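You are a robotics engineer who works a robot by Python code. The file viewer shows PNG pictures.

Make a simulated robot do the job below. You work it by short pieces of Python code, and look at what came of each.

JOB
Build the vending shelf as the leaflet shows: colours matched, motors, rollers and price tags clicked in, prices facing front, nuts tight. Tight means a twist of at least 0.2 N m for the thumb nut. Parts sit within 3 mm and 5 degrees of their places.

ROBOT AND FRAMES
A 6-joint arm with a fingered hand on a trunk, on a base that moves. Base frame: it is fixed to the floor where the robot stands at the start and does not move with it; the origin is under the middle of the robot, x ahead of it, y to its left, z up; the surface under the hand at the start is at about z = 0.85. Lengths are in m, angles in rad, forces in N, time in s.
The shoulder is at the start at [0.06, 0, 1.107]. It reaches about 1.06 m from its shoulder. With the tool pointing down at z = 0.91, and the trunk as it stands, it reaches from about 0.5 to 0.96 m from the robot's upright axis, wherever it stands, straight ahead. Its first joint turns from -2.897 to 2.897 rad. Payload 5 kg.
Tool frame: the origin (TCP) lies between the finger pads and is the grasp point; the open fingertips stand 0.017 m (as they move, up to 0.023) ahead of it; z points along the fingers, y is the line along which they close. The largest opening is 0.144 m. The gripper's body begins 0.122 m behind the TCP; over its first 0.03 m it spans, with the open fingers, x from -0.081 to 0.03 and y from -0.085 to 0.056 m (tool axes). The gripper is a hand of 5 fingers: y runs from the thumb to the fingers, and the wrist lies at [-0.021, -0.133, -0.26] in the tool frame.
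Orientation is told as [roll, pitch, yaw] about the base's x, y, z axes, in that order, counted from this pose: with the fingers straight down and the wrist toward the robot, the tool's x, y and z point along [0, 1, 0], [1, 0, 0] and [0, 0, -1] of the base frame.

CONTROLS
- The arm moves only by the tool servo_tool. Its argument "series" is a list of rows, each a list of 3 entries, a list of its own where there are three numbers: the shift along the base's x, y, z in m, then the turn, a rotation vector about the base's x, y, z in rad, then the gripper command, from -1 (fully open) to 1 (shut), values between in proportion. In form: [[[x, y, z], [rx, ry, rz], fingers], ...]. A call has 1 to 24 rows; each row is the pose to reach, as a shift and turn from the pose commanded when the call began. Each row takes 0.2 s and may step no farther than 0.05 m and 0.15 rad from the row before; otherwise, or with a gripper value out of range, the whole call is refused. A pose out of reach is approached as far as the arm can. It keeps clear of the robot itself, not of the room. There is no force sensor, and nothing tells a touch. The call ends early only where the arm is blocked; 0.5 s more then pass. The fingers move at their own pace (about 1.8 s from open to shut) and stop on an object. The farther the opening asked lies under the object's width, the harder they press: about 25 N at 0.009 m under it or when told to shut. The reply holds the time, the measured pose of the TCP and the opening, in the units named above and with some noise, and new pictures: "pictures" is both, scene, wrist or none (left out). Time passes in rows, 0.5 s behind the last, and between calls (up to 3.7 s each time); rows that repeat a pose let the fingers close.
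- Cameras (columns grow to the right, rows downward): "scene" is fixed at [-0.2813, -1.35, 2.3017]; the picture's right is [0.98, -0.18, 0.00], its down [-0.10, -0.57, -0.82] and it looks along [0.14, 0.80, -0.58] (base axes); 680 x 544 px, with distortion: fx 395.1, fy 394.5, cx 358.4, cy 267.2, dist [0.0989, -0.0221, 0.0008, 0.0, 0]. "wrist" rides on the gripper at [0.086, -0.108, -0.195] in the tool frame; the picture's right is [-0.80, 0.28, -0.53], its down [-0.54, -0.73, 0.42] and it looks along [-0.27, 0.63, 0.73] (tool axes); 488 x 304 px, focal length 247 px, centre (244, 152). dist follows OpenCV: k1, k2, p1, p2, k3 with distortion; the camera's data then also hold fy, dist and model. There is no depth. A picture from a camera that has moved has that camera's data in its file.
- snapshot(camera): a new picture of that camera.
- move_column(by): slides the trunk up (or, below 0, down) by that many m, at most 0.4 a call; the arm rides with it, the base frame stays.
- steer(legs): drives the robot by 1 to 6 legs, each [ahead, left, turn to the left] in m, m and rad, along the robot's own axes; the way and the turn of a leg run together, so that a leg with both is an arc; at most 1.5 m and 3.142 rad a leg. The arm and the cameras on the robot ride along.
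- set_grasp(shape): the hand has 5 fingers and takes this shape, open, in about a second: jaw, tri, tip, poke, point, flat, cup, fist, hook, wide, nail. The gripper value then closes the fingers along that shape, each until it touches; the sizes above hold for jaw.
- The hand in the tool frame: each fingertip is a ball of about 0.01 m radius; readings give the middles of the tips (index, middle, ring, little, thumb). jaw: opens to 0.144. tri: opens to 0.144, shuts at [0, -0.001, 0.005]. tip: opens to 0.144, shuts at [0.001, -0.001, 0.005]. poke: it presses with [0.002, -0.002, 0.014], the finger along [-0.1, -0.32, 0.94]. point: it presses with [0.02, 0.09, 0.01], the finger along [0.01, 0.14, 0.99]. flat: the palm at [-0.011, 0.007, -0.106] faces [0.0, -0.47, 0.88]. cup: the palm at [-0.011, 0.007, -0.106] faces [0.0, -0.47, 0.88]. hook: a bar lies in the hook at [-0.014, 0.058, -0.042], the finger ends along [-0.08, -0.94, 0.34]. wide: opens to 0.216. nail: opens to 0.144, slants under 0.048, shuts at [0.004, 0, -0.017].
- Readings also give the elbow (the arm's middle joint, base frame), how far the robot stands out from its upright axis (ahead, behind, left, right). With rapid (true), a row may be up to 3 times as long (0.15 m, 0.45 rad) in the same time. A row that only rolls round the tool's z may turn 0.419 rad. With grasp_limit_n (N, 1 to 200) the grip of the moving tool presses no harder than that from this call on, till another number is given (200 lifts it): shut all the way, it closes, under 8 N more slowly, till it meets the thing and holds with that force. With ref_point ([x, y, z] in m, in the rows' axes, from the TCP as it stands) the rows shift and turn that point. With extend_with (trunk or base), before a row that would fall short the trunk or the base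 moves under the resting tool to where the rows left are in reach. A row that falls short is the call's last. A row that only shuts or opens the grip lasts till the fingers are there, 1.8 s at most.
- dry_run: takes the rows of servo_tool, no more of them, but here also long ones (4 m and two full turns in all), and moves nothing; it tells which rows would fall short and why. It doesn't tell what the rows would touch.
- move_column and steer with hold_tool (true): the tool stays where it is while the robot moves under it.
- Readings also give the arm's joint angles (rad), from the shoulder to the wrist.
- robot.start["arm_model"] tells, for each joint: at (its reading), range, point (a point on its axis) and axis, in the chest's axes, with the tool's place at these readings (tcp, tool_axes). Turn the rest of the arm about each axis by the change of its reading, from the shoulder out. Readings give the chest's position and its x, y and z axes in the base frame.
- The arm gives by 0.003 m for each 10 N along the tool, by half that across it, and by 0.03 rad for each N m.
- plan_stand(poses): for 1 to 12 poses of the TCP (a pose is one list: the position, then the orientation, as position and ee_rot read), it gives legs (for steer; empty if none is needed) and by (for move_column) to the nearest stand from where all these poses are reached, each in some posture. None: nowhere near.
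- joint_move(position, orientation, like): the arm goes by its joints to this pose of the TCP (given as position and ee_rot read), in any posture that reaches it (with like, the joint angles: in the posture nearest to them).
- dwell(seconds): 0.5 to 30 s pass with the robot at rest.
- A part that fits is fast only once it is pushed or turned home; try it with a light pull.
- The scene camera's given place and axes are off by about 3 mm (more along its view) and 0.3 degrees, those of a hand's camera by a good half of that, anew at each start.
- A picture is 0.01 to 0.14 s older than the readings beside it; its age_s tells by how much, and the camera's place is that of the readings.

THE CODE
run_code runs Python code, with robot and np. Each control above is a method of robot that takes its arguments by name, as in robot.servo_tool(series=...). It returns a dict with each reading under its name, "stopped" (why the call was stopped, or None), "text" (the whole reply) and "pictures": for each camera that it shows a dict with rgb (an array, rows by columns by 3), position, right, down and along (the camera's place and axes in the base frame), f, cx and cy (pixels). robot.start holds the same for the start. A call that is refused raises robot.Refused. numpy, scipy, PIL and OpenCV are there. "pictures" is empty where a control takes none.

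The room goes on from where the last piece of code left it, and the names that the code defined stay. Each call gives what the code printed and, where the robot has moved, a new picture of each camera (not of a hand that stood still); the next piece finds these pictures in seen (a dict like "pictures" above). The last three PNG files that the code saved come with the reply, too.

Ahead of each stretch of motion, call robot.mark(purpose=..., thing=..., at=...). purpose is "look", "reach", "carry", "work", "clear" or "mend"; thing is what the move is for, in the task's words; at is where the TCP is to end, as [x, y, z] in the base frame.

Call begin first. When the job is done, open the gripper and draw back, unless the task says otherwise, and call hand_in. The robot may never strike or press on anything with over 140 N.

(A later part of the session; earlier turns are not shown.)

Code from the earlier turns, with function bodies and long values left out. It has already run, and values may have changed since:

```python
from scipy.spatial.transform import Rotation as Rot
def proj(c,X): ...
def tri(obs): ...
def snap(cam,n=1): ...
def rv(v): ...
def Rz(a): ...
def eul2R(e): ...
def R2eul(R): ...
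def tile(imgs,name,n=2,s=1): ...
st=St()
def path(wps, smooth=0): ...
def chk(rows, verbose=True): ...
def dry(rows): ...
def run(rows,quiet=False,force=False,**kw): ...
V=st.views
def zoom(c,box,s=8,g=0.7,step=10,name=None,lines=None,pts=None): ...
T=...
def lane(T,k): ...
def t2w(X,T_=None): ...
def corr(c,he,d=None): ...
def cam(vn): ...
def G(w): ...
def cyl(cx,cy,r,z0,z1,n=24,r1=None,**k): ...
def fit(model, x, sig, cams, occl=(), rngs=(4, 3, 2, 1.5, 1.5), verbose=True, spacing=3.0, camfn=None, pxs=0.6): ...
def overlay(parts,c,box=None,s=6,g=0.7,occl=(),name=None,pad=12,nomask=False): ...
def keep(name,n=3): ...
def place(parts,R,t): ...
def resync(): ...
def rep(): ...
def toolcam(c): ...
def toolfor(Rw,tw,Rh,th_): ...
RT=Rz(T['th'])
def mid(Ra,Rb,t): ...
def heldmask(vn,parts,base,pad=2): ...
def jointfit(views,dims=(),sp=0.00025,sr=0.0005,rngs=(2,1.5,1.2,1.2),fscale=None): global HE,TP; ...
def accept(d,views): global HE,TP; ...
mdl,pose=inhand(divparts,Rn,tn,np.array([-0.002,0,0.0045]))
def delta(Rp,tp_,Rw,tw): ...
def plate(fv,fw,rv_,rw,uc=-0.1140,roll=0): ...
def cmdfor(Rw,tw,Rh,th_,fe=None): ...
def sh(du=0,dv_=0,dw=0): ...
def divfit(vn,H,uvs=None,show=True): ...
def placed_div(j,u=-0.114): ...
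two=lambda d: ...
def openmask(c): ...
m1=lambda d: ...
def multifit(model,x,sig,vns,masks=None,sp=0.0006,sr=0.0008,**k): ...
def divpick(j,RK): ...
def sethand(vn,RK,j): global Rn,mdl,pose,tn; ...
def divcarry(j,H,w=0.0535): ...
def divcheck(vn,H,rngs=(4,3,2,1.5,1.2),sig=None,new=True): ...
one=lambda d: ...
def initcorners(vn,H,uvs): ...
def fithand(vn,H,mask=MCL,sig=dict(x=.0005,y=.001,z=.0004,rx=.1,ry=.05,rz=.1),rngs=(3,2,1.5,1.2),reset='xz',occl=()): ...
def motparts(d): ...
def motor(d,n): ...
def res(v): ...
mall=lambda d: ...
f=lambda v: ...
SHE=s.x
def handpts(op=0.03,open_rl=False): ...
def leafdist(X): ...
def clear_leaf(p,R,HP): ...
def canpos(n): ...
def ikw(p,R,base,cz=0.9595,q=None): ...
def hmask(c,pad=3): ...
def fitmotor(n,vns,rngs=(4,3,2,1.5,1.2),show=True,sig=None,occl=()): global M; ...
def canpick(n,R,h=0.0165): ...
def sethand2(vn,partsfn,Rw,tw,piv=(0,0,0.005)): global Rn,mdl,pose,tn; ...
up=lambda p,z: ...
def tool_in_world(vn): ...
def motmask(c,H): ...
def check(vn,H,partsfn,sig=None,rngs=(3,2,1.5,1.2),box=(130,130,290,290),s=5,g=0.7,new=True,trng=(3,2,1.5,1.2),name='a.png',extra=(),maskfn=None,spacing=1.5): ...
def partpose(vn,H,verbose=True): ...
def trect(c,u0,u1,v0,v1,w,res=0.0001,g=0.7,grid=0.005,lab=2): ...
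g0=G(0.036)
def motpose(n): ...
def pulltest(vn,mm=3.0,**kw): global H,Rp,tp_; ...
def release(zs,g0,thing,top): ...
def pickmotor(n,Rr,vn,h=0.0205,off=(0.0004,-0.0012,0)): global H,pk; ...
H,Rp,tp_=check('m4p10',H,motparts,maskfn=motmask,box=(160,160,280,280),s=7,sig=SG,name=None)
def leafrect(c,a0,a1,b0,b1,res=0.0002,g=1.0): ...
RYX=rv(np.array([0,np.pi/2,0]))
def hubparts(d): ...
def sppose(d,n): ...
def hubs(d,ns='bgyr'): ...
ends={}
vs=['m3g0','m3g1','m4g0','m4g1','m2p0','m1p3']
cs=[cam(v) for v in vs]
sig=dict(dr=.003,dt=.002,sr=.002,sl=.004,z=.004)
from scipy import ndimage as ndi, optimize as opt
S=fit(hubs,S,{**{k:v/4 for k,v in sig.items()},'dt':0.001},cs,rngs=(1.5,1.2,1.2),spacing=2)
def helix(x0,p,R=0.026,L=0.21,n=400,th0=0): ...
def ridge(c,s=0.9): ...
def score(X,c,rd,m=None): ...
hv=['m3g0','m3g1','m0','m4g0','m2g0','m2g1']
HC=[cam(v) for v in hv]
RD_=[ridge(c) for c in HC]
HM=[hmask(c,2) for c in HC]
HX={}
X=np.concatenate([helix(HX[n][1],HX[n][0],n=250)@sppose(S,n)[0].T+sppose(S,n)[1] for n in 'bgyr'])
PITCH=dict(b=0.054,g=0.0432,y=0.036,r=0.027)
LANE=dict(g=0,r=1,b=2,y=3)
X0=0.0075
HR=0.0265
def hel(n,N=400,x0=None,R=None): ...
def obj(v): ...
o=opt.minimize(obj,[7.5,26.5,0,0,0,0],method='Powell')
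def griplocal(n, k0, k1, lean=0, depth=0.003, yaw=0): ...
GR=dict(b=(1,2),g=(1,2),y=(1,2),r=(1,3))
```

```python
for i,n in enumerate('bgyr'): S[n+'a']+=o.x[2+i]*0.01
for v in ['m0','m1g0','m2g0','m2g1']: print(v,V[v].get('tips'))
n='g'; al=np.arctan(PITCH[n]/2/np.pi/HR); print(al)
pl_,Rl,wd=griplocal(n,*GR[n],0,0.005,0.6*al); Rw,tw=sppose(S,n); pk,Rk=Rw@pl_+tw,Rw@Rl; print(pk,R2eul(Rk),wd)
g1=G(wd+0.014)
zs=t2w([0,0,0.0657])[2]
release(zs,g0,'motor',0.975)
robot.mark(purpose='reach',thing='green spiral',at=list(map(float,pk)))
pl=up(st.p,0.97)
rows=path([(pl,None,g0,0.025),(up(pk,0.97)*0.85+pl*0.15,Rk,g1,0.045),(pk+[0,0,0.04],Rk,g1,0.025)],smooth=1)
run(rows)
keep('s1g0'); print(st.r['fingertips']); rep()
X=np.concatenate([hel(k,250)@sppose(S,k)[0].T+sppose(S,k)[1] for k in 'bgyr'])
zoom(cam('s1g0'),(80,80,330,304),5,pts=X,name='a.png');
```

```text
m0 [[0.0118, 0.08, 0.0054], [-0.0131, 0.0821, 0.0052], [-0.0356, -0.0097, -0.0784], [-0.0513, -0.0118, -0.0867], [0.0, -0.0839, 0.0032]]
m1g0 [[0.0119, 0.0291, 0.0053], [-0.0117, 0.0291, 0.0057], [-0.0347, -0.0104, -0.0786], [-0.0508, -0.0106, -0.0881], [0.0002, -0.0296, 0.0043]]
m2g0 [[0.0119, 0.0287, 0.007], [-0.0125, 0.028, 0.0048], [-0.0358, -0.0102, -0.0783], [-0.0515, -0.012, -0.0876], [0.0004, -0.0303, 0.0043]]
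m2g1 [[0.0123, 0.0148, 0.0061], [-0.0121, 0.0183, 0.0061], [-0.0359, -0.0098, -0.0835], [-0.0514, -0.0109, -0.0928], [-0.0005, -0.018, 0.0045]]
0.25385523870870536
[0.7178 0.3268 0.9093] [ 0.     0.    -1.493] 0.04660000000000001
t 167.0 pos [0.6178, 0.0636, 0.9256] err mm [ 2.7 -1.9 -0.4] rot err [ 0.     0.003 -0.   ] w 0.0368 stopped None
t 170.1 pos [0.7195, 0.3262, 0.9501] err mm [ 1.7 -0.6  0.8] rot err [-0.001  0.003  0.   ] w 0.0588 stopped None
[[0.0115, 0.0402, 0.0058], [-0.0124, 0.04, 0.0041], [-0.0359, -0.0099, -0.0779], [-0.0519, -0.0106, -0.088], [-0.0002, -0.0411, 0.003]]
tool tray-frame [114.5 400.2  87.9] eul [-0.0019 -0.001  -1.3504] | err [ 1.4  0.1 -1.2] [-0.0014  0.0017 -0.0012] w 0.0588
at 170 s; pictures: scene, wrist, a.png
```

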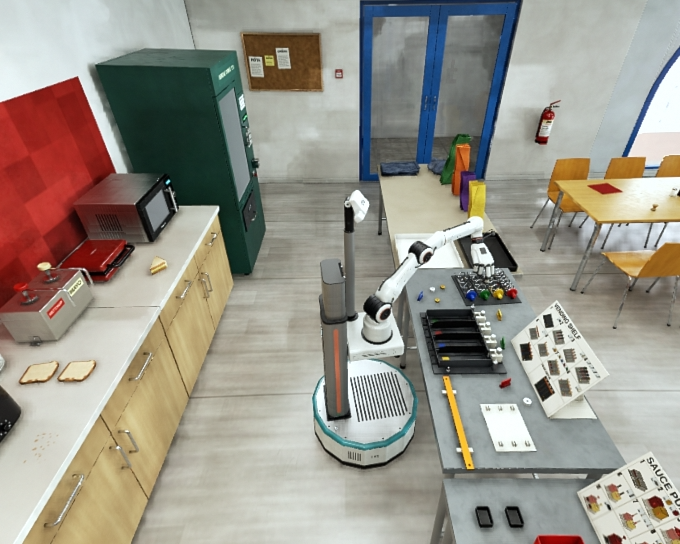

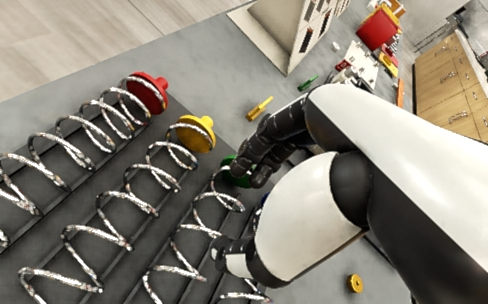

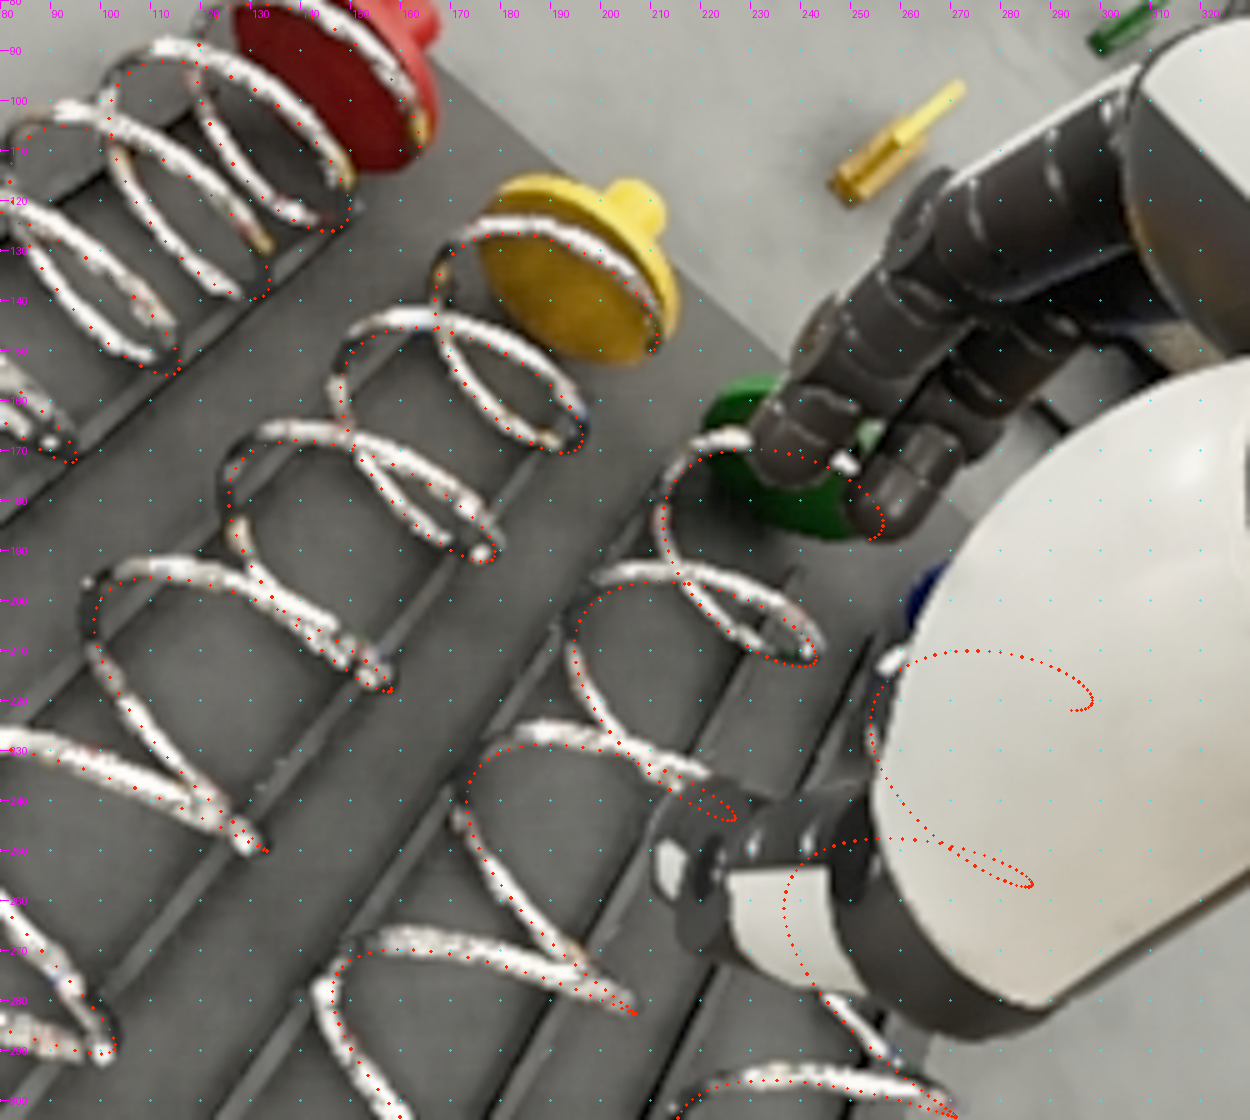

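```python
def ridgefit(ptsfn,x,sig,cams,rngs=(4,3,2,1.5),verbose=True,wr=0.0017,thr=25,pxs=0.7,camfn=None):
    # ptsfn(dict)->Nx3 polyline points (list of arrays)
    x=dict(x); keys=list(sig); xp=np.array([x[k] for k in keys],float); sg=np.array([sig[k] for k in keys]); xv=xp.copy()
    def D(v): d=dict(x); d.update(zip(keys,v)); return d
    getc=(lambda d,i:camfn(d,i)) if camfn else (lambda d,i:cams[i])
    grays=[ndi.gaussian_filter(c['rgb'].astype(float).min(2),0.8) for c in cams]
    masks=[c['mask'] if 'mask' in c else hmask(c,2) for c in cams]
    for rg in rngs:
        d=D(xv); Ls=ptsfn(d); X=np.concatenate(Ls); Tn=np.concatenate([np.gradient(L,axis=0) for L in Ls]); obs=[]
        for i in range(len(cams)):
            c=getc(d,i); dep=(X-c['position'])@np.array(c['along']); uv=proj(c,X); t=proj(c,X+Tn*0.01)-uv; ln=np.linalg.norm(t,axis=1)*100; t/=np.linalg.norm(t,axis=1)[:,None]; nn=np.stack([-t[:,1],t[:,0]],1)
            Hh,Ww=grays[i].shape; ok=(dep>0.05)&(uv[:,0]>6)&(uv[:,0]<Ww-6)&(uv[:,1]>6)&(uv[:,1]<Hh-6)
            if masks[i] is not None: ok[ok]&=masks[i][uv[ok,1].astype(int),uv[ok,0].astype(int)]==0
            idx=np.where(ok)[0]
            if len(idx)==0: obs.append(None); continue
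            # drop points that lie close to another strand
            dd=np.linalg.norm(uv[idx,None]-uv[None],axis=2); d3=np.linalg.norm(X[idx,None]-X[None],axis=2)
            hw=wr*c['f']/dep[idx]
            idx=idx[~((dd<(2.2*hw[:,None]+1.5))&(d3>0.02)&(dep[None]>0.05)).any(1)]; hw=wr*c['f']/dep[idx]
            s=np.arange(-rg,rg+.01,0.25)
            def smp(o): 
                q=uv[idx,None]+nn[idx,None]*o[...,None]-0.5; return ndi.map_coordinates(grays[i],[q[...,1],q[...,0]],order=1)
            o=np.repeat(s[None],len(idx),0); h=hw[:,None]
            rr=(smp(o)+smp(o+0.5*h)+smp(o-0.5*h))/3-0.5*(smp(o+1.5*h+1)+smp(o-1.5*h-1))
            k=rr.argmax(1); m=rr.max(1); w=np.clip((m-thr)/50,0,1)*(k>0)*(k<len(s)-1)*np.clip(ln[idx]/2,0,1)
            obs.append((idx,uv[idx]+nn[idx]*s[k][:,None],nn[idx],w))
        def res(v):
            d=D(v); X=np.concatenate(ptsfn(d))
            return np.concatenate([((proj(getc(d,i),X[o[0]])-o[1])*o[2]).sum(1) for i,o in enumerate(obs) if o is not None])
        w0=np.concatenate([o[3] for o in obs if o is not None])
        for it in range(3):
            r0=res(xv); J=np.array([(res(xv+np.eye(len(xv))[k]*1e-5)-r0)/1e-5 for k in range(len(xv))]).T
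            w=w0/(1+(r0/(0.3*rg+0.2))**2)/pxs**2
            Hs=J.T@(J*w[:,None])+np.diag(1/sg**2); xv=xv-np.linalg.solve(Hs,J.T@(w*r0)+(xv-xp)/sg**2)
    sd=np.sqrt(np.diag(np.linalg.inv(Hs))); r0=res(xv)
    if verbose: print('n',[0 if o is None else int((o[3]>0).sum()) for o in obs],'med res %.2f'%np.median(np.abs(r0[w0>0])),' '.join('%s=%.1f(%.1f)'%(k,v*1000,s*1000) for k,v,s in zip(keys,xv,sd)))
    return D(xv)
S.update(hr=HR,x0=X0)
def rackpts(d,ns='bgyr'): return [hel(k,420,d['x0'],d['hr'])@sppose(d,k)[0].T+sppose(d,k)[1] for k in ns]
sg2=dict(z=.002,hr=.001); sg2.update({k+q:s for k in 'bgyr' for q,s in (('x',.002),('y',.002),('a',.01))})
S2=ridgefit(rackpts,S,sg2,[cam(v) for v in ['s1g0','m3g0','m3g1','m0']])
S3=ridgefit(rackpts,S2,{k:v for k,v in sg2.items() if k!='hr'},[cam(v) for v in ['s1g0']])
zoom(cam('s1g0'),(80,80,330,304),5,pts=np.concatenate(rackpts(S3))[::2],name='b.png');
```

```text
n [464, 473, 254, 528] med res 0.46 z=883.7(0.1) hr=26.9(0.0) bx=634.1(0.3) by=249.0(0.1) ba=-1664.0(2.9) gx=712.2(0.2) gy=242.9(0.1) ga=-1646.4(1.9) yx=789.7(0.2) yy=237.2(0.1) ya=-1641.3(1.7) rx=866.3(0.3) ry=231.4(0.1) ra=-1640.5(2.8)
n [497] med res 0.25 z=885.8(0.2) bx=634.0(1.3) by=248.7(0.2) ba=-1662.2(7.4) gx=713.9(0.4) gy=243.5(0.1) ga=-1643.5(3.3) yx=789.8(0.3) yy=238.0(0.1) ya=-1645.8(2.1) rx=866.0(0.4) ry=232.3(0.1) ra=-1643.7(3.7)
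at 170 s; pictures: b.png
```

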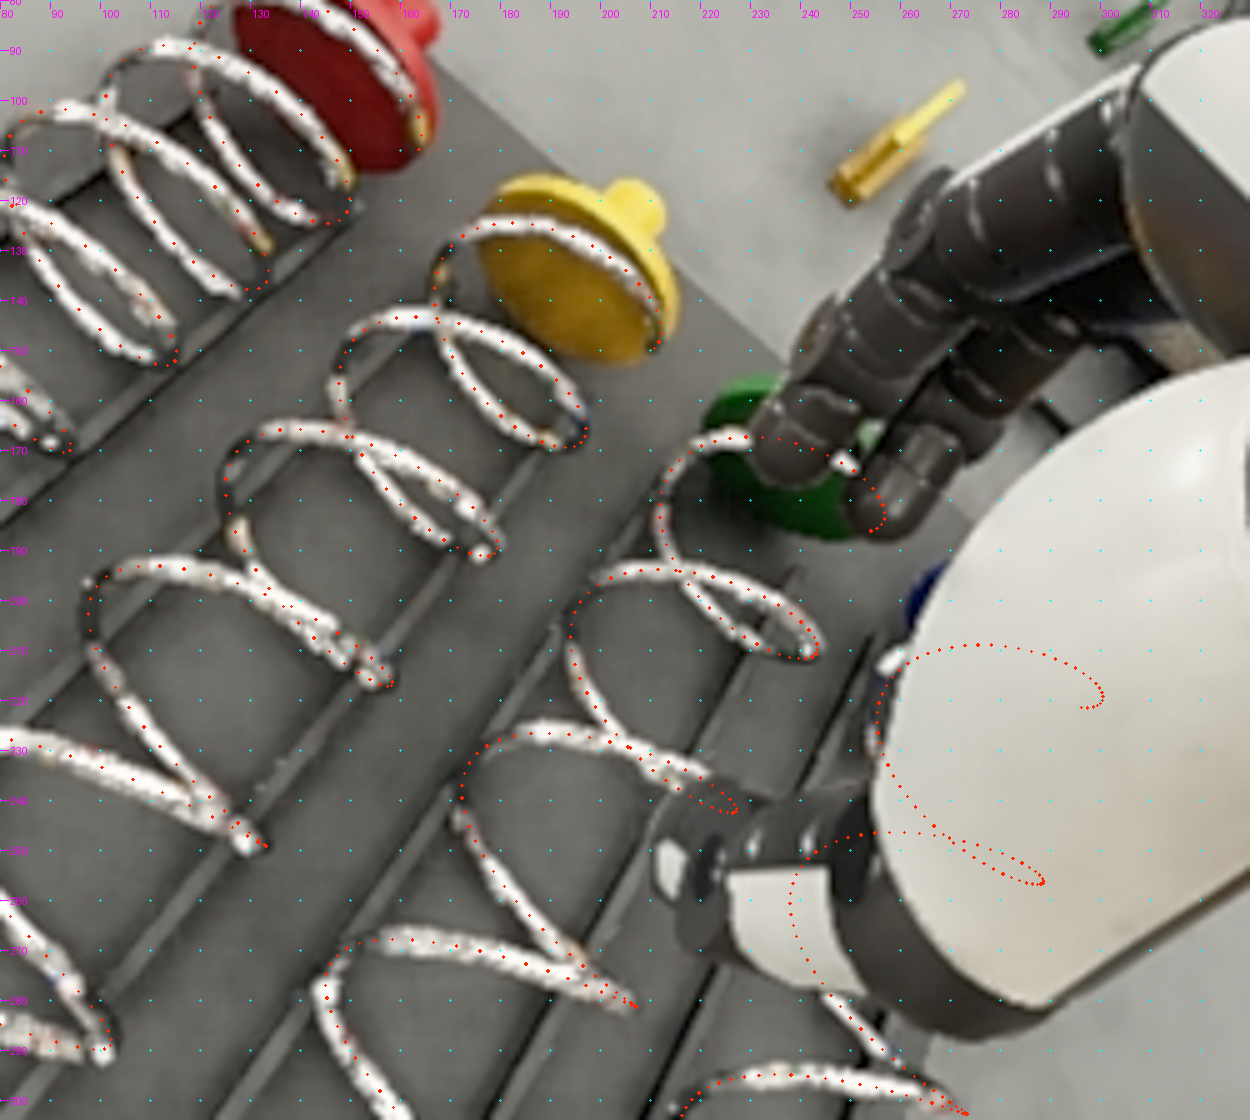

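```python
S=S2; HR=0.0269
def spgrip(n,lean=0,depth=0.005,ky=0.6):
    al=np.arctan(PITCH[n]/2/np.pi/HR)
    pl_,Rl,wd=griplocal(n,*GR[n],lean,depth,ky*al); Rw,tw=sppose(S,n); return Rw@pl_+tw,Rw@Rl,wd
pk,Rk,wd=spgrip('g'); pk=pk-[0.001,-0.0003,0]
rows=path([(pk+[0,0,0.018],Rk,g1,0.02),(pk,Rk,g1,0.009)])
run(rows+[(pk,Rk,1)],grasp_limit_n=8)
keep('s1g1'); print(st.r['fingertips']); rep()
S3=ridgefit(lambda d:rackpts(d,'g'),S,dict(gx=.002,gy=.003,ga=.01,z=.0007),[cam('s1g1')])
zoom(cam('s1g1'),(120,110,330,304),6,pts=np.concatenate(rackpts(S3,'g'))[::2],name='a.png');
```

```text
t 172.7 pos [0.7192, 0.3244, 0.9108] err mm [ 1.7 -1.6  0.2] rot err [-0.003  0.002  0.003] w 0.0398 stopped None
[[0.012, 0.0278, 0.0061], [-0.0118, 0.031, 0.0059], [-0.0351, -0.01, -0.0849], [-0.0506, -0.0099, -0.0929], [-0.0003, -0.0333, 0.0044]]
tool tray-frame [113.4 400.3  50.7] eul [-0.0024 -0.0031 -1.3509] | err [0.4 0.9 0.5] [-0.0035  0.0017  0.0014] w 0.0398
n [100] med res 0.27 gx=714.0(0.3) gy=245.9(0.2) ga=-1656.7(2.8) z=884.9(0.5)
at 173 s; pictures: scene, wrist, a.png
```

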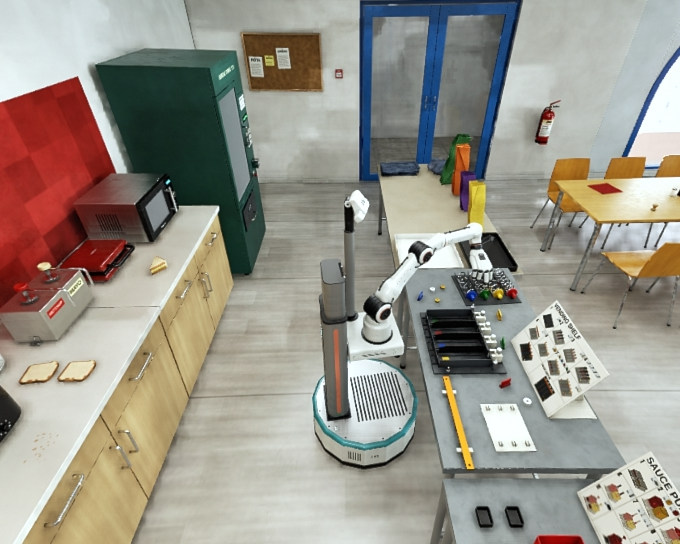

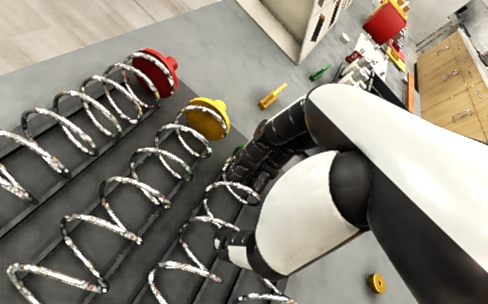

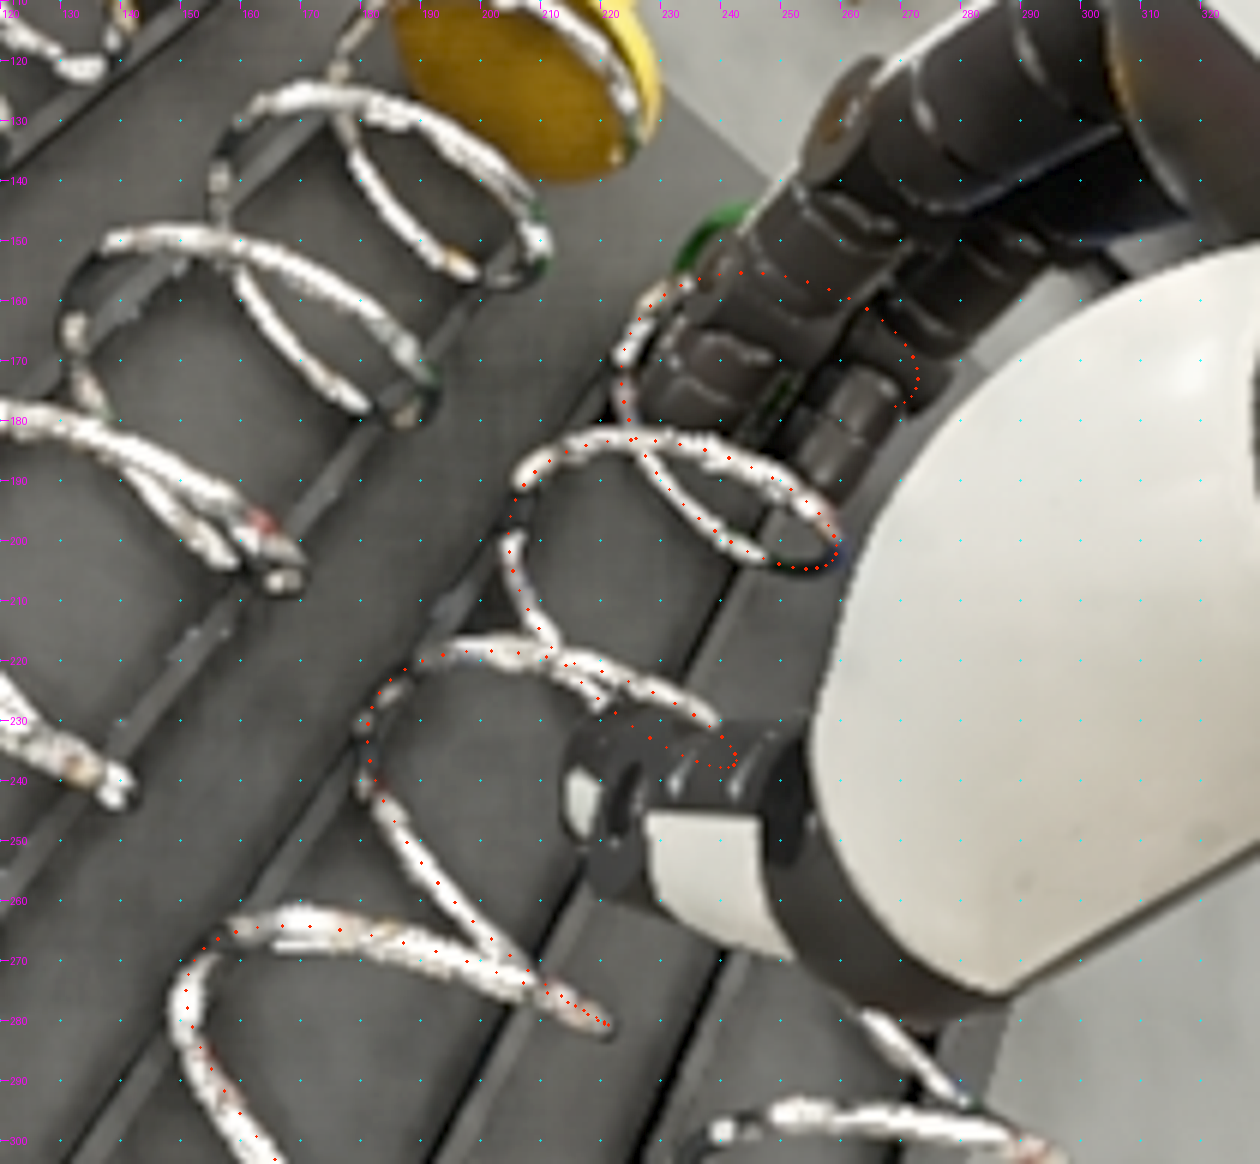

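```python
def sethandsp(vn,n,Sx):
    global H,SPN
    SPN=n; H=sethand2(vn,lambda d:hubparts(S),*sppose(Sx,n)); return H
def heldpts(d):
    Rh,th_=pose(d); return [hel(SPN,420)@Rh.T+th_]
def fitheldsp(vn,H,sig=None,rngs=(4,3,2,1.5)):
    ct=toolcam(V[vn]); ct['mask']=hmask(V[vn],1)
    return ridgefit(heldpts,H,sig or dict(x=.001,y=.002,z=.001,rx=.03,ry=.02,rz=.03),[ct],rngs=rngs),ct
sethandsp('s1g1','g',S3); print(pose(H))
H,ct=fitheldsp('s1g1',H)
robot.mark(purpose='carry',thing='green spiral',at=list(map(float,t2w([-0.085,lane(T,0),0.056]))))
run(path([(st.p+[0,0,0.012],None,1,0.006),(st.p+[0,0,0.07],None,1,0.02)]))
keep('s1g2'); H,ct=fitheldsp('s1g2',H); partpose('s1g2',H); print(st.r['fingertips'])
zoom(ct,(120,110,330,304),6,pts=heldpts(H)[0][::2],name='a.png');
```

```text
(array([[-0.1612,  0.9869, -0.0024],
       [ 0.9869,  0.1612,  0.0031],
       [ 0.0034, -0.0019, -1.    ]]), array([-0.0101,  0.0803,  0.0264]))
n [106] med res 0.25 x=0.4(0.4) y=-0.6(0.2) z=-1.2(0.7) rx=-4.2(6.5) ry=4.9(18.3) rz=5.3(3.0)
t 174.2 pos [0.7192, 0.3238, 0.9823] err mm [ 1.7 -2.2  1.7] rot err [-0.001  0.002  0.003] w 0.031 stopped None
n [28] med res 0.63 x=-1.3(0.6) y=0.2(0.7) z=-1.8(1.0) rx=-34.9(15.2) ry=-12.1(18.5) rz=10.8(15.2)
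part at [119.3 317.7  98.3] rot [-0.0299 -0.022  -1.5215]
[[0.0121, 0.0201, 0.0054], [-0.0135, 0.0232, 0.0044], [-0.0356, -0.0066, -0.0931], [-0.052, -0.0079, -0.0992], [0.0, -0.0248, 0.0032]]
at 174 s; pictures: scene, wrist, a.png
```

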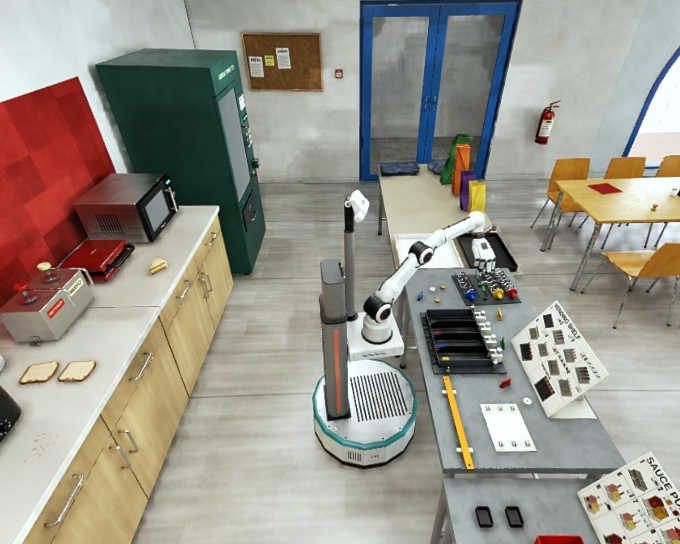

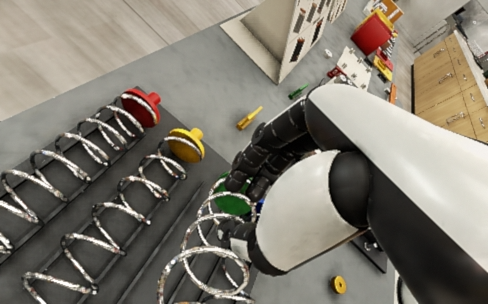

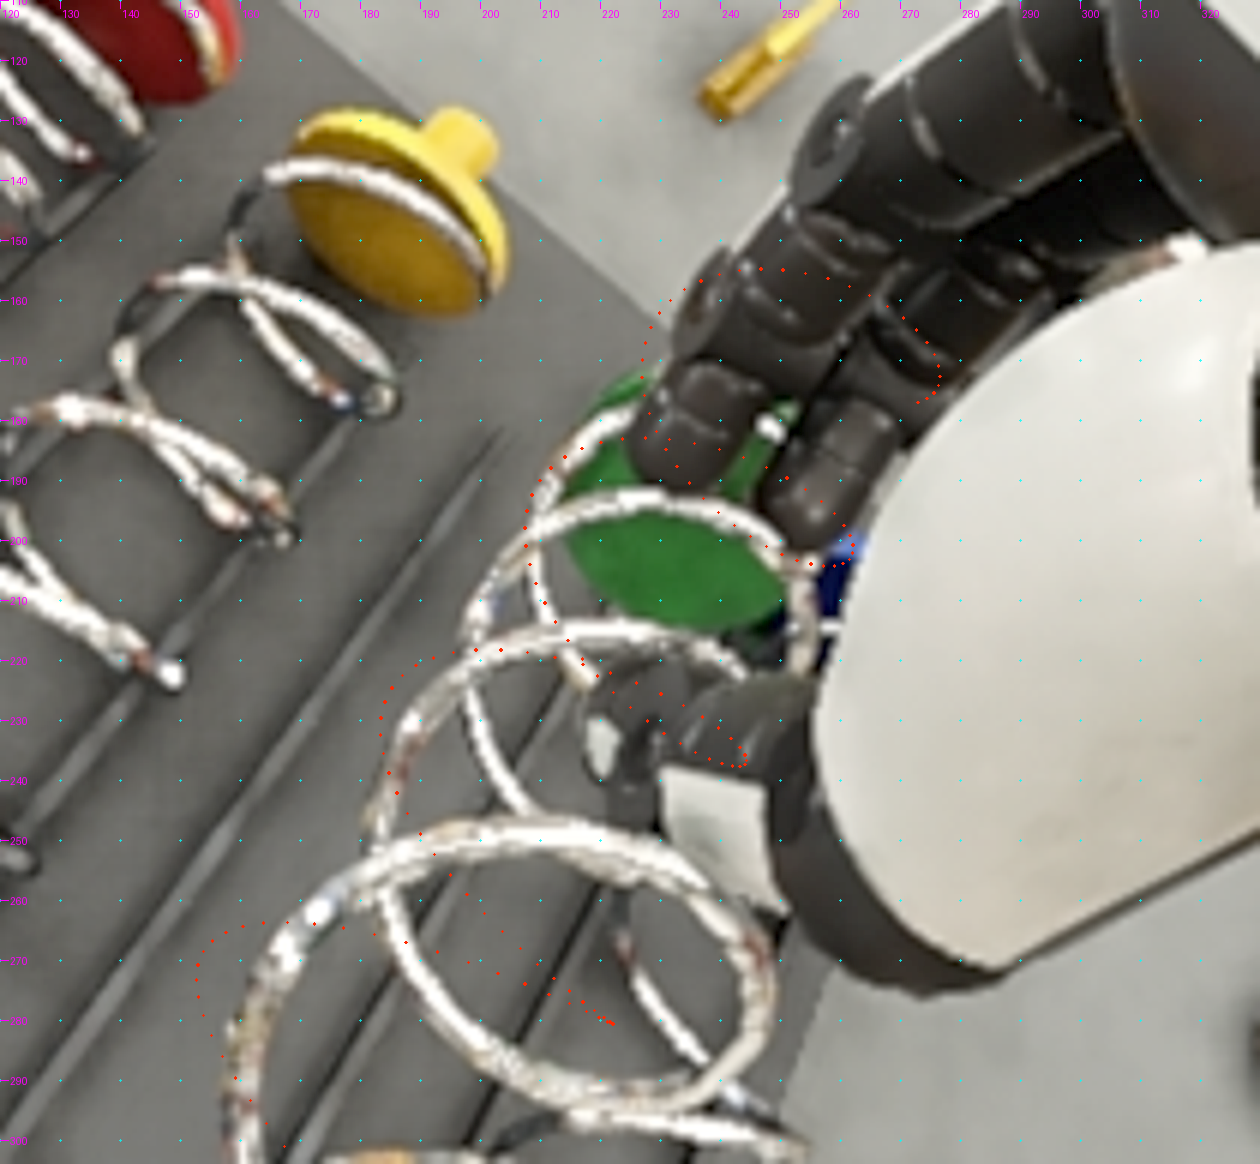

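```python
sc=snap('scene',6); sc=corr(sc,SHE)
zoom(sc,(440,215,530,310),10,0.7,name='b.png')
ct=toolcam(V['s1g2']); ct['mask']=hmask(V['s1g2'],0); rd=ridge(ct,1.3); best=[]
for rx in np.arange(-1.0,1.0,0.05):
  for y in np.arange(-0.02,0.021,0.004):
    for z in np.arange(-0.02,0.021,0.004):
      for x in (-0.004,0,0.004):
        d=dict(x=x,y=y,z=z,rx=rx,ry=0,rz=0); a,b=score(heldpts(d)[0],ct,rd,ct['mask']); best.append((a/(b+20),rx,x,y,z))
best.sort(reverse=True); print(np.round(best[:5],3))
_,rx,x,y,z=best[0]
H2,ct=fitheldsp('s1g2',dict(x=x,y=y,z=z,rx=rx,ry=0,rz=0),dict(x=.004,y=.004,z=.004,rx=.1,ry=.1,rz=.1),rngs=(6,5,4,3,2,1.5))
Rp,tp_=partpose('s1g2',H2); print(Rp.round(3),tp_, 'rack',sppose(S3,'g')[1]); 
Rh,th_=pose(H2)
hp=np.concatenate([q.v for q in place(hubparts(S),Rh,th_)])
zoom(ct,(120,110,330,304),6,pts=np.concatenate([heldpts(H2)[0][::2],hp]),name='a.png');
```

```text
[[26.536  0.55  -0.004 -0.004  0.   ]
 [25.708  0.6    0.    -0.008 -0.012]
 [24.862  0.55  -0.004  0.     0.008]
 [24.724  0.55   0.    -0.004 -0.004]
 [24.12   0.5   -0.004 -0.004  0.004]]
n [94] med res 0.39 x=-2.2(1.9) y=-6.4(0.2) z=-5.8(0.7) rx=561.3(16.5) ry=31.3(82.6) rz=54.0(24.6)
part at [110.1 347.9  59.8] rot [ 0.379   0.4982 -1.5219]
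[[-0.139  0.99  -0.004]
 [-0.836 -0.119 -0.536]
 [-0.531 -0.071  0.844]] [0.7073 0.2755 0.9201] rack [0.714  0.2459 0.8849]
at 174 s; pictures: b.png, a.png
```

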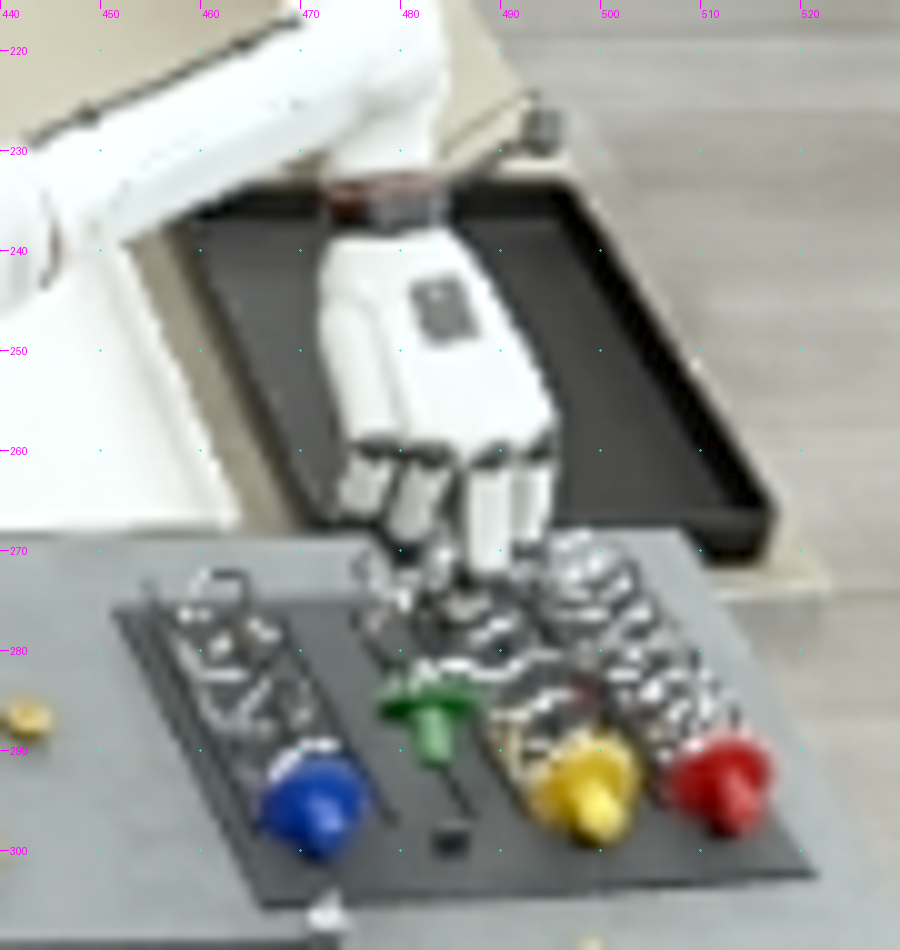

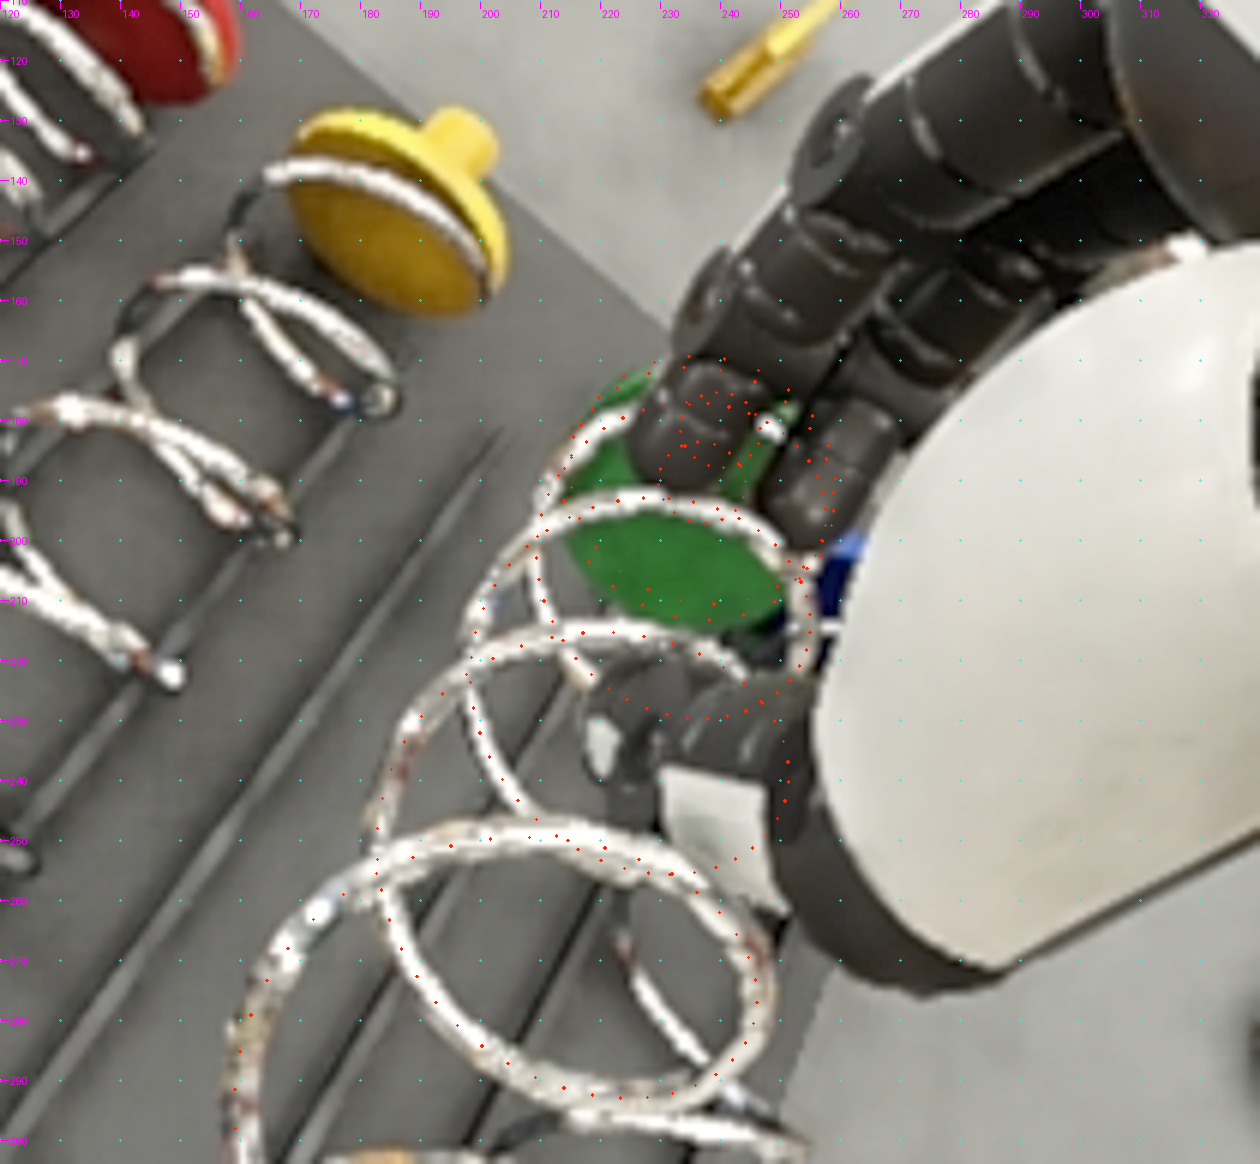

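```python
def contacts(H,tips,n=None):
    Rh,th_=pose(H); X=hel(n or SPN,4000)@Rh.T+th_
    for nm,i in (('index',0),('middle',1),('thumb',4)):
        t=np.array(tips[i]); d=np.linalg.norm(X-t,axis=1); k=d.argmin(); v=X[k]-t
        print(nm,'tip',(t*1000).round(1),'to wire',(v*1000).round(1),'dist %.1f'%(d[k]*1000),'elev deg %.0f'%np.degrees(np.arcsin(-v[2]/d[k])),'turn %.2f'%(k/4000*0.216/PITCH[n or SPN]))
H1,_=fitheldsp('s1g1',dict(x=0,y=0,z=0,rx=0,ry=0,rz=0))
contacts(H1,V['s1g1']['tips']); contacts(H2,V['s1g2']['tips'])
Rh,th_=pose(H2); X=hel('g',4000)@Rh.T+th_
for k in range(5):
    i=int((k+0.25)/5*4000); print('arc',k,(X[i]*1000).round(1))
print(robot.start.keys())
```

```text
n [106] med res 0.25 x=0.4(0.4) y=-0.6(0.2) z=-1.2(0.7) rx=-4.2(6.5) ry=4.9(18.3) rz=5.3(3.0)
index tip [12.  27.8  6.1] to wire [  1.4 -10.   -4.9] dist 11.2 elev deg 26 turn 1.33
middle tip [-11.8  31.    5.9] to wire [ -3.5 -10.4  -3.3] dist 11.5 elev deg 17 turn 1.16
thumb tip [ -0.3 -33.3   4.4] to wire [-0.6 10.5 -5.2] dist 11.7 elev deg 26 turn 2.20
index tip [12.1 20.1  5.4] to wire [-2.8 -8.6  1.1] dist 9.2 elev deg -7 turn 1.32
middle tip [-13.5  23.2   4.4] to wire [  1.9 -10.4   2. ] dist 10.7 elev deg -11 turn 1.20
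thumb tip [  0.  -24.8   3.2] to wire [-11.5   0.1 -15.3] dist 19.2 elev deg 53 turn 2.15
arc 0 [-12.3  48.9  27.8]
arc 1 [-3.5 13.3  4.8]
arc 2 [  5.3 -22.2 -18.1]
arc 3 [ 14.1 -57.8 -41.1]
arc 4 [ 22.9 -93.3 -64. ]
dict_keys(['stopped', 'text', 'time_s', 'position', 'ee_rot', 'gripper_width', 'shape', 'fingertips', 'joint angles', 'elbow', 'trunk travel left (down, up)', 'robot x, y, heading', 'stands out', 'chest position', 'chest axes', 'pictures', 'arm_model'])
at 174 s; pictures: none, as the robot has not moved
```

```python
H2['ry']=0.0
H2,ct=fitheldsp('s1g2',H2,dict(x=.004,y=.004,z=.004,rx=.1,ry=.02,rz=.1),rngs=(3,2,1.5))
Rp,tp_=partpose('s1g2',H2)
Rw,tw=sppose(S,'g'); tw=tw+[0.0005,0.001,0.008]
rows=[]
for t in np.linspace(0,1,7)[1:]:
    Rt=mid(Rp,Rw,min(1,t*1.15)); tt=tp_+(tw-tp_)*t
    pc,Rc=delta(Rp,tp_,Rt,tt); rows.append((pc,Rc,1))
print(pc,R2eul(Rc),Rot.from_matrix(Rc@st.R.T).as_rotvec()); chk(rows)
robot.mark(purpose='mend',thing='green spiral',at=list(map(float,pc)))
run(rows)
keep('s1g3'); H2,ct=fitheldsp('s1g3',H2,dict(x=.002,y=.002,z=.002,rx=.05,ry=.02,rz=.05)); Rp,tp_=partpose('s1g3',H2); print(tp_,sppose(S,'g')[1],Rot.from_matrix(Rw.T@Rp).as_rotvec())
zoom(ct,(120,110,330,304),5,pts=heldpts(H2)[0][::2],name='a.png');
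```

```text
n [90] med res 0.31 x=-1.3(0.5) y=-6.4(0.2) z=-6.4(0.6) rx=568.3(5.2) ry=0.7(19.8) rz=46.4(6.4)
part at [110.1 348.2  60.3] rot [ 0.3549  0.5231 -1.5134]
[0.7173 0.319  0.9152] [-0.0152 -0.5712 -1.4345] [-0.5696 -0.0454  0.0557]
rows 6 bad [] maxdq [0.04 0.05 0.   0.03 0.12 0.05 0.02] 
 qend [-0.62  0.96  0.    0.88 -2.04  2.48  1.03] min|q5| 2.31 qmin [-0.62  0.76  0.    0.78 -2.04  2.31  1.01] qmax [-0.47  0.96  0.    0.88 -1.46  2.49  1.04]
t 176.0 pos [0.7179, 0.3169, 0.9162] err mm [ 0.6 -2.1  1. ] rot err [-0.002  0.001 -0.001] w 0.0287 stopped None
n [91] med res 0.29 x=-2.3(0.5) y=-6.1(0.2) z=-6.0(0.6) rx=587.2(5.7) ry=-1.1(19.3) rz=46.9(6.5)
part at [117.7 317.7  29.8] rot [ 0.0099  0.0142 -1.5079]
[0.7105 0.2445 0.8902] [0.7122 0.2429 0.8837] [-0.0022  0.0156 -0.0054]
at 176 s; pictures: scene, wrist, a.png
```

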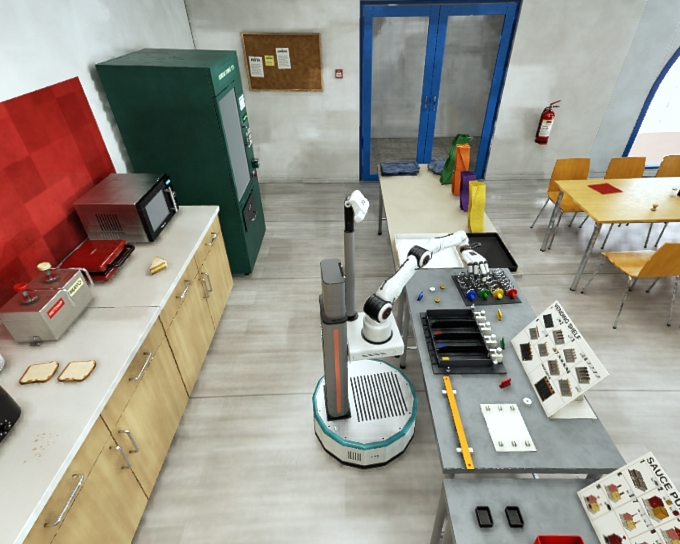

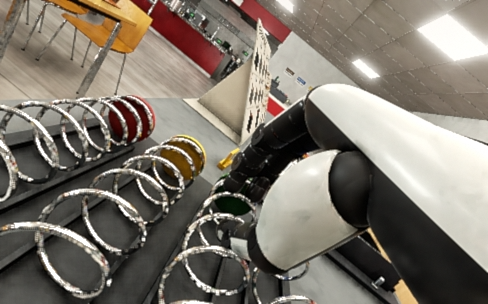

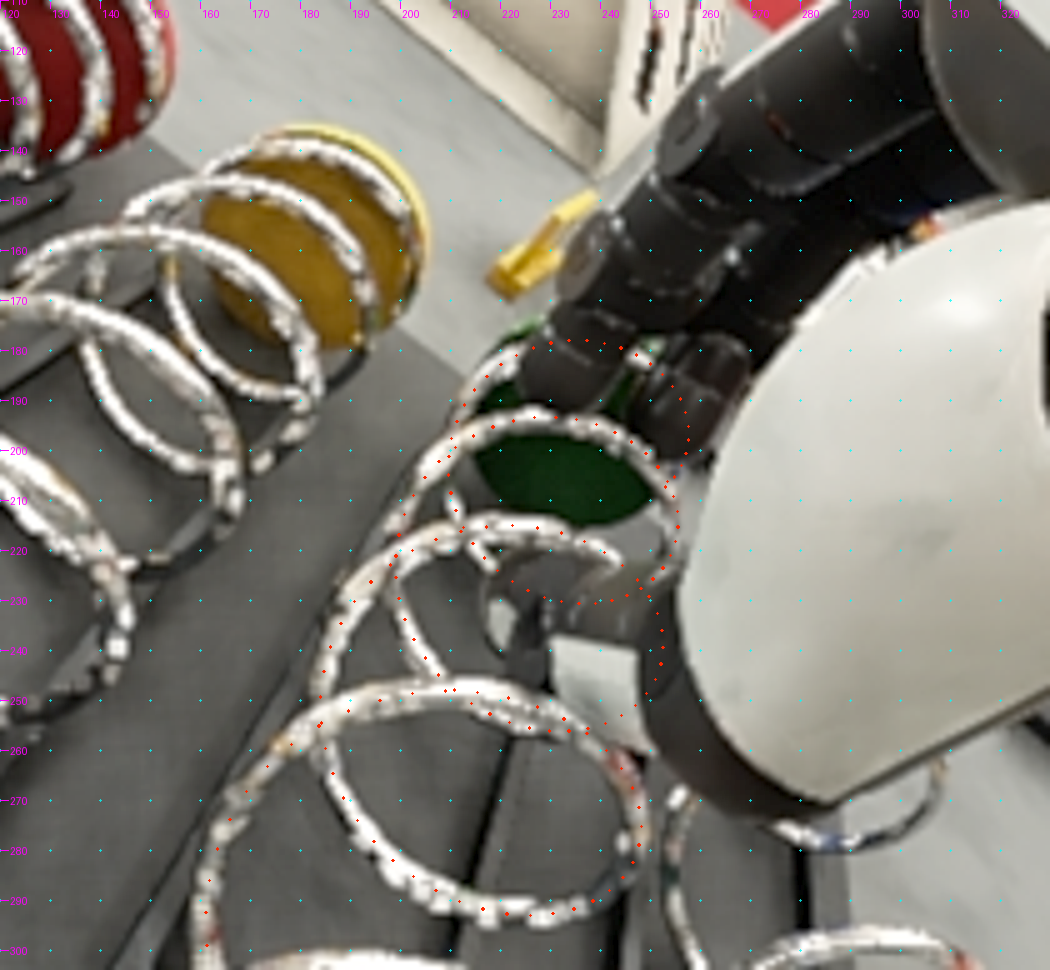

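```python
def thumbpts(op):
    t=np.array([0,-op/2-0.0105,0.004]); s1=np.radians(27+ (0.03-op)*150); s2=np.radians(42)
    j=t+0.03*np.array([0,-np.sin(s1),-np.cos(s1)]); k=j+0.035*np.array([0,-np.sin(s2),-np.cos(s2)])
    return np.array([list(t+(j-t)*a)+[0.01+0.001*a] for a in np.linspace(0,1,12)]+[list(j+(k-j)*a)+[0.011+0.003*a] for a in np.linspace(0,1,12)])
def fingpts(op):
    P=[]
    for x in (0.012,-0.012):
        t=np.array([x,op/2+0.009,0.006]); s1=np.radians(27+(0.03-op)*150); j=t+0.03*np.array([0,np.sin(s1),-np.cos(s1)])
        P+=[list(t+(j-t)*a)+[0.0095] for a in np.linspace(0,1,12)]
    return np.array(P)
def gaps(p,R,op,Rw,tw,n):
    X=hel(n,3000)@Rw.T+tw; turn=np.linspace(0,0.216/PITCH[n],3000); out=[]
    for P in (fingpts(op),thumbpts(op)):
        d=(np.linalg.norm((P[:,:3]@R.T+p)[:,None]-X[None],axis=2)-P[:,3:4]-0.0017).min(0)
        out.append({k:round(d[np.abs(turn-k-0.25)<0.5].min()*1000,1) for k in range(int(turn[-1])) if d[np.abs(turn-k-0.25)<0.5].min()<0.012})
    return out
pa,Ra=delta(Rp,tp_,Rw,np.array([0.712,0.2445,0.8842]))
Rh,th_=pose(H2); pt,Rt=toolfor(Rw,np.array([0.712,0.2445,0.8842]),Rh,th_)
def spgrip(n,lean=0,depth=0.0012,ky=0.6,pitch=0.044,Sx=None):
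    al=np.arctan(PITCH[n]/2/np.pi/HR)
    pl_,Rl,wd=griplocal(n,*GR[n],lean,depth,ky*al); Rw,tw=sppose(Sx or S,n); Rl2=Rl@rv(np.array([pitch,0,0]))
    return Rw@(pl_+(Rl-Rl2)@[0,0,0.005])+tw,Rw@Rl2,wd
S['gy']=0.2445
pk,Rk,wd=spgrip('g'); print(pk,pt)
for t in np.linspace(0,1,7):
    op=0.029+(0.054-0.029)*t
    print(round(t,2),round(op,3),gaps(pt+(pk-pt)*t,mid(Rt,Rk,t),op,Rw,np.array([0.712,0.2445,0.8842]),'g'))
```

```text
[0.7185 0.3271 0.9143] [0.7182 0.3201 0.9078]
0.0 0.029 [{1: np.float64(-0.7)}, {2: np.float64(0.4), 3: np.float64(-11.3)}]
0.17 0.033 [{1: np.float64(0.1)}, {2: np.float64(-0.5), 3: np.float64(-5.2)}]
0.33 0.037 [{1: np.float64(0.8)}, {2: np.float64(-1.0), 3: np.float64(0.8)}]
0.5 0.042 [{1: np.float64(1.4)}, {2: np.float64(-0.7), 3: np.float64(6.3)}]
0.67 0.046 [{1: np.float64(1.8)}, {2: np.float64(0.0), 3: np.float64(11.3)}]
0.83 0.05 [{1: np.float64(2.2)}, {2: np.float64(1.5)}]
1.0 0.054 [{1: np.float64(2.6)}, {2: np.float64(4.6)}]
at 176 s; pictures: none, as the robot has not moved
```

```python
pk=pk-[0.001,-0.0003,0]
rows=path([(pa,Ra,1,0.0035)])+[(pa,Ra,G(0.034))]
for t in np.linspace(0,1,7)[1:]:
    rows.append((pa+(pk-pa)*t,mid(Ra,Rk,t),G(0.034+(0.057-0.034)*t)))
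robot.mark(purpose='mend',thing='green spiral',at=list(map(float,pk)))
run(rows)
keep('s1g4'); print(st.r['fingertips']); rep()
S3=ridgefit(lambda d:rackpts(d,'g'),S,dict(gx=.002,gy=.004,ga=.01,z=.001),[cam('s1g4')],rngs=(6,4,3,2,1.5))
zoom(cam('s1g4'),(120,110,330,304),5,pts=np.concatenate(rackpts(S3,'g'))[::2],name='a.png');
sethandsp('s1g4','g',S3); contacts(H,st.r['fingertips'])
```

```text
t 179.1 pos [0.7183, 0.3273, 0.9145] err mm [ 0.8 -0.1  0.2] rot err [ 0.    -0.001 -0.001] w 0.056 stopped None
[[0.0129, 0.0393, 0.0057], [-0.013, 0.039, 0.0059], [-0.0362, -0.0096, -0.0789], [-0.0521, -0.0106, -0.0883], [-0.0006, -0.0403, 0.0046]]
tool tray-frame [113.8 403.2  54.6] eul [-0.0003  0.0451 -1.354 ] | err [1.1 2.4 0.6] [ 0.001   0.0005 -0.0016] w 0.056
n [111] med res 0.30 gx=713.4(0.5) gy=246.1(0.2) ga=-1635.5(3.9) z=885.6(0.5)
index tip [12.9 39.3  5.7] to wire [ -2.2 -18.8  -0.5] dist 18.9 elev deg 2 turn 1.33
middle tip [-13.   39.    5.9] to wire [ -3.3 -15.2  -1.4] dist 15.6 elev deg 5 turn 1.17
thumb tip [ -0.6 -40.3   4.6] to wire [ 2.1 19.8 -1.2] dist 19.9 elev deg 4 turn 2.24
at 179 s; pictures: scene, wrist, a.png
```

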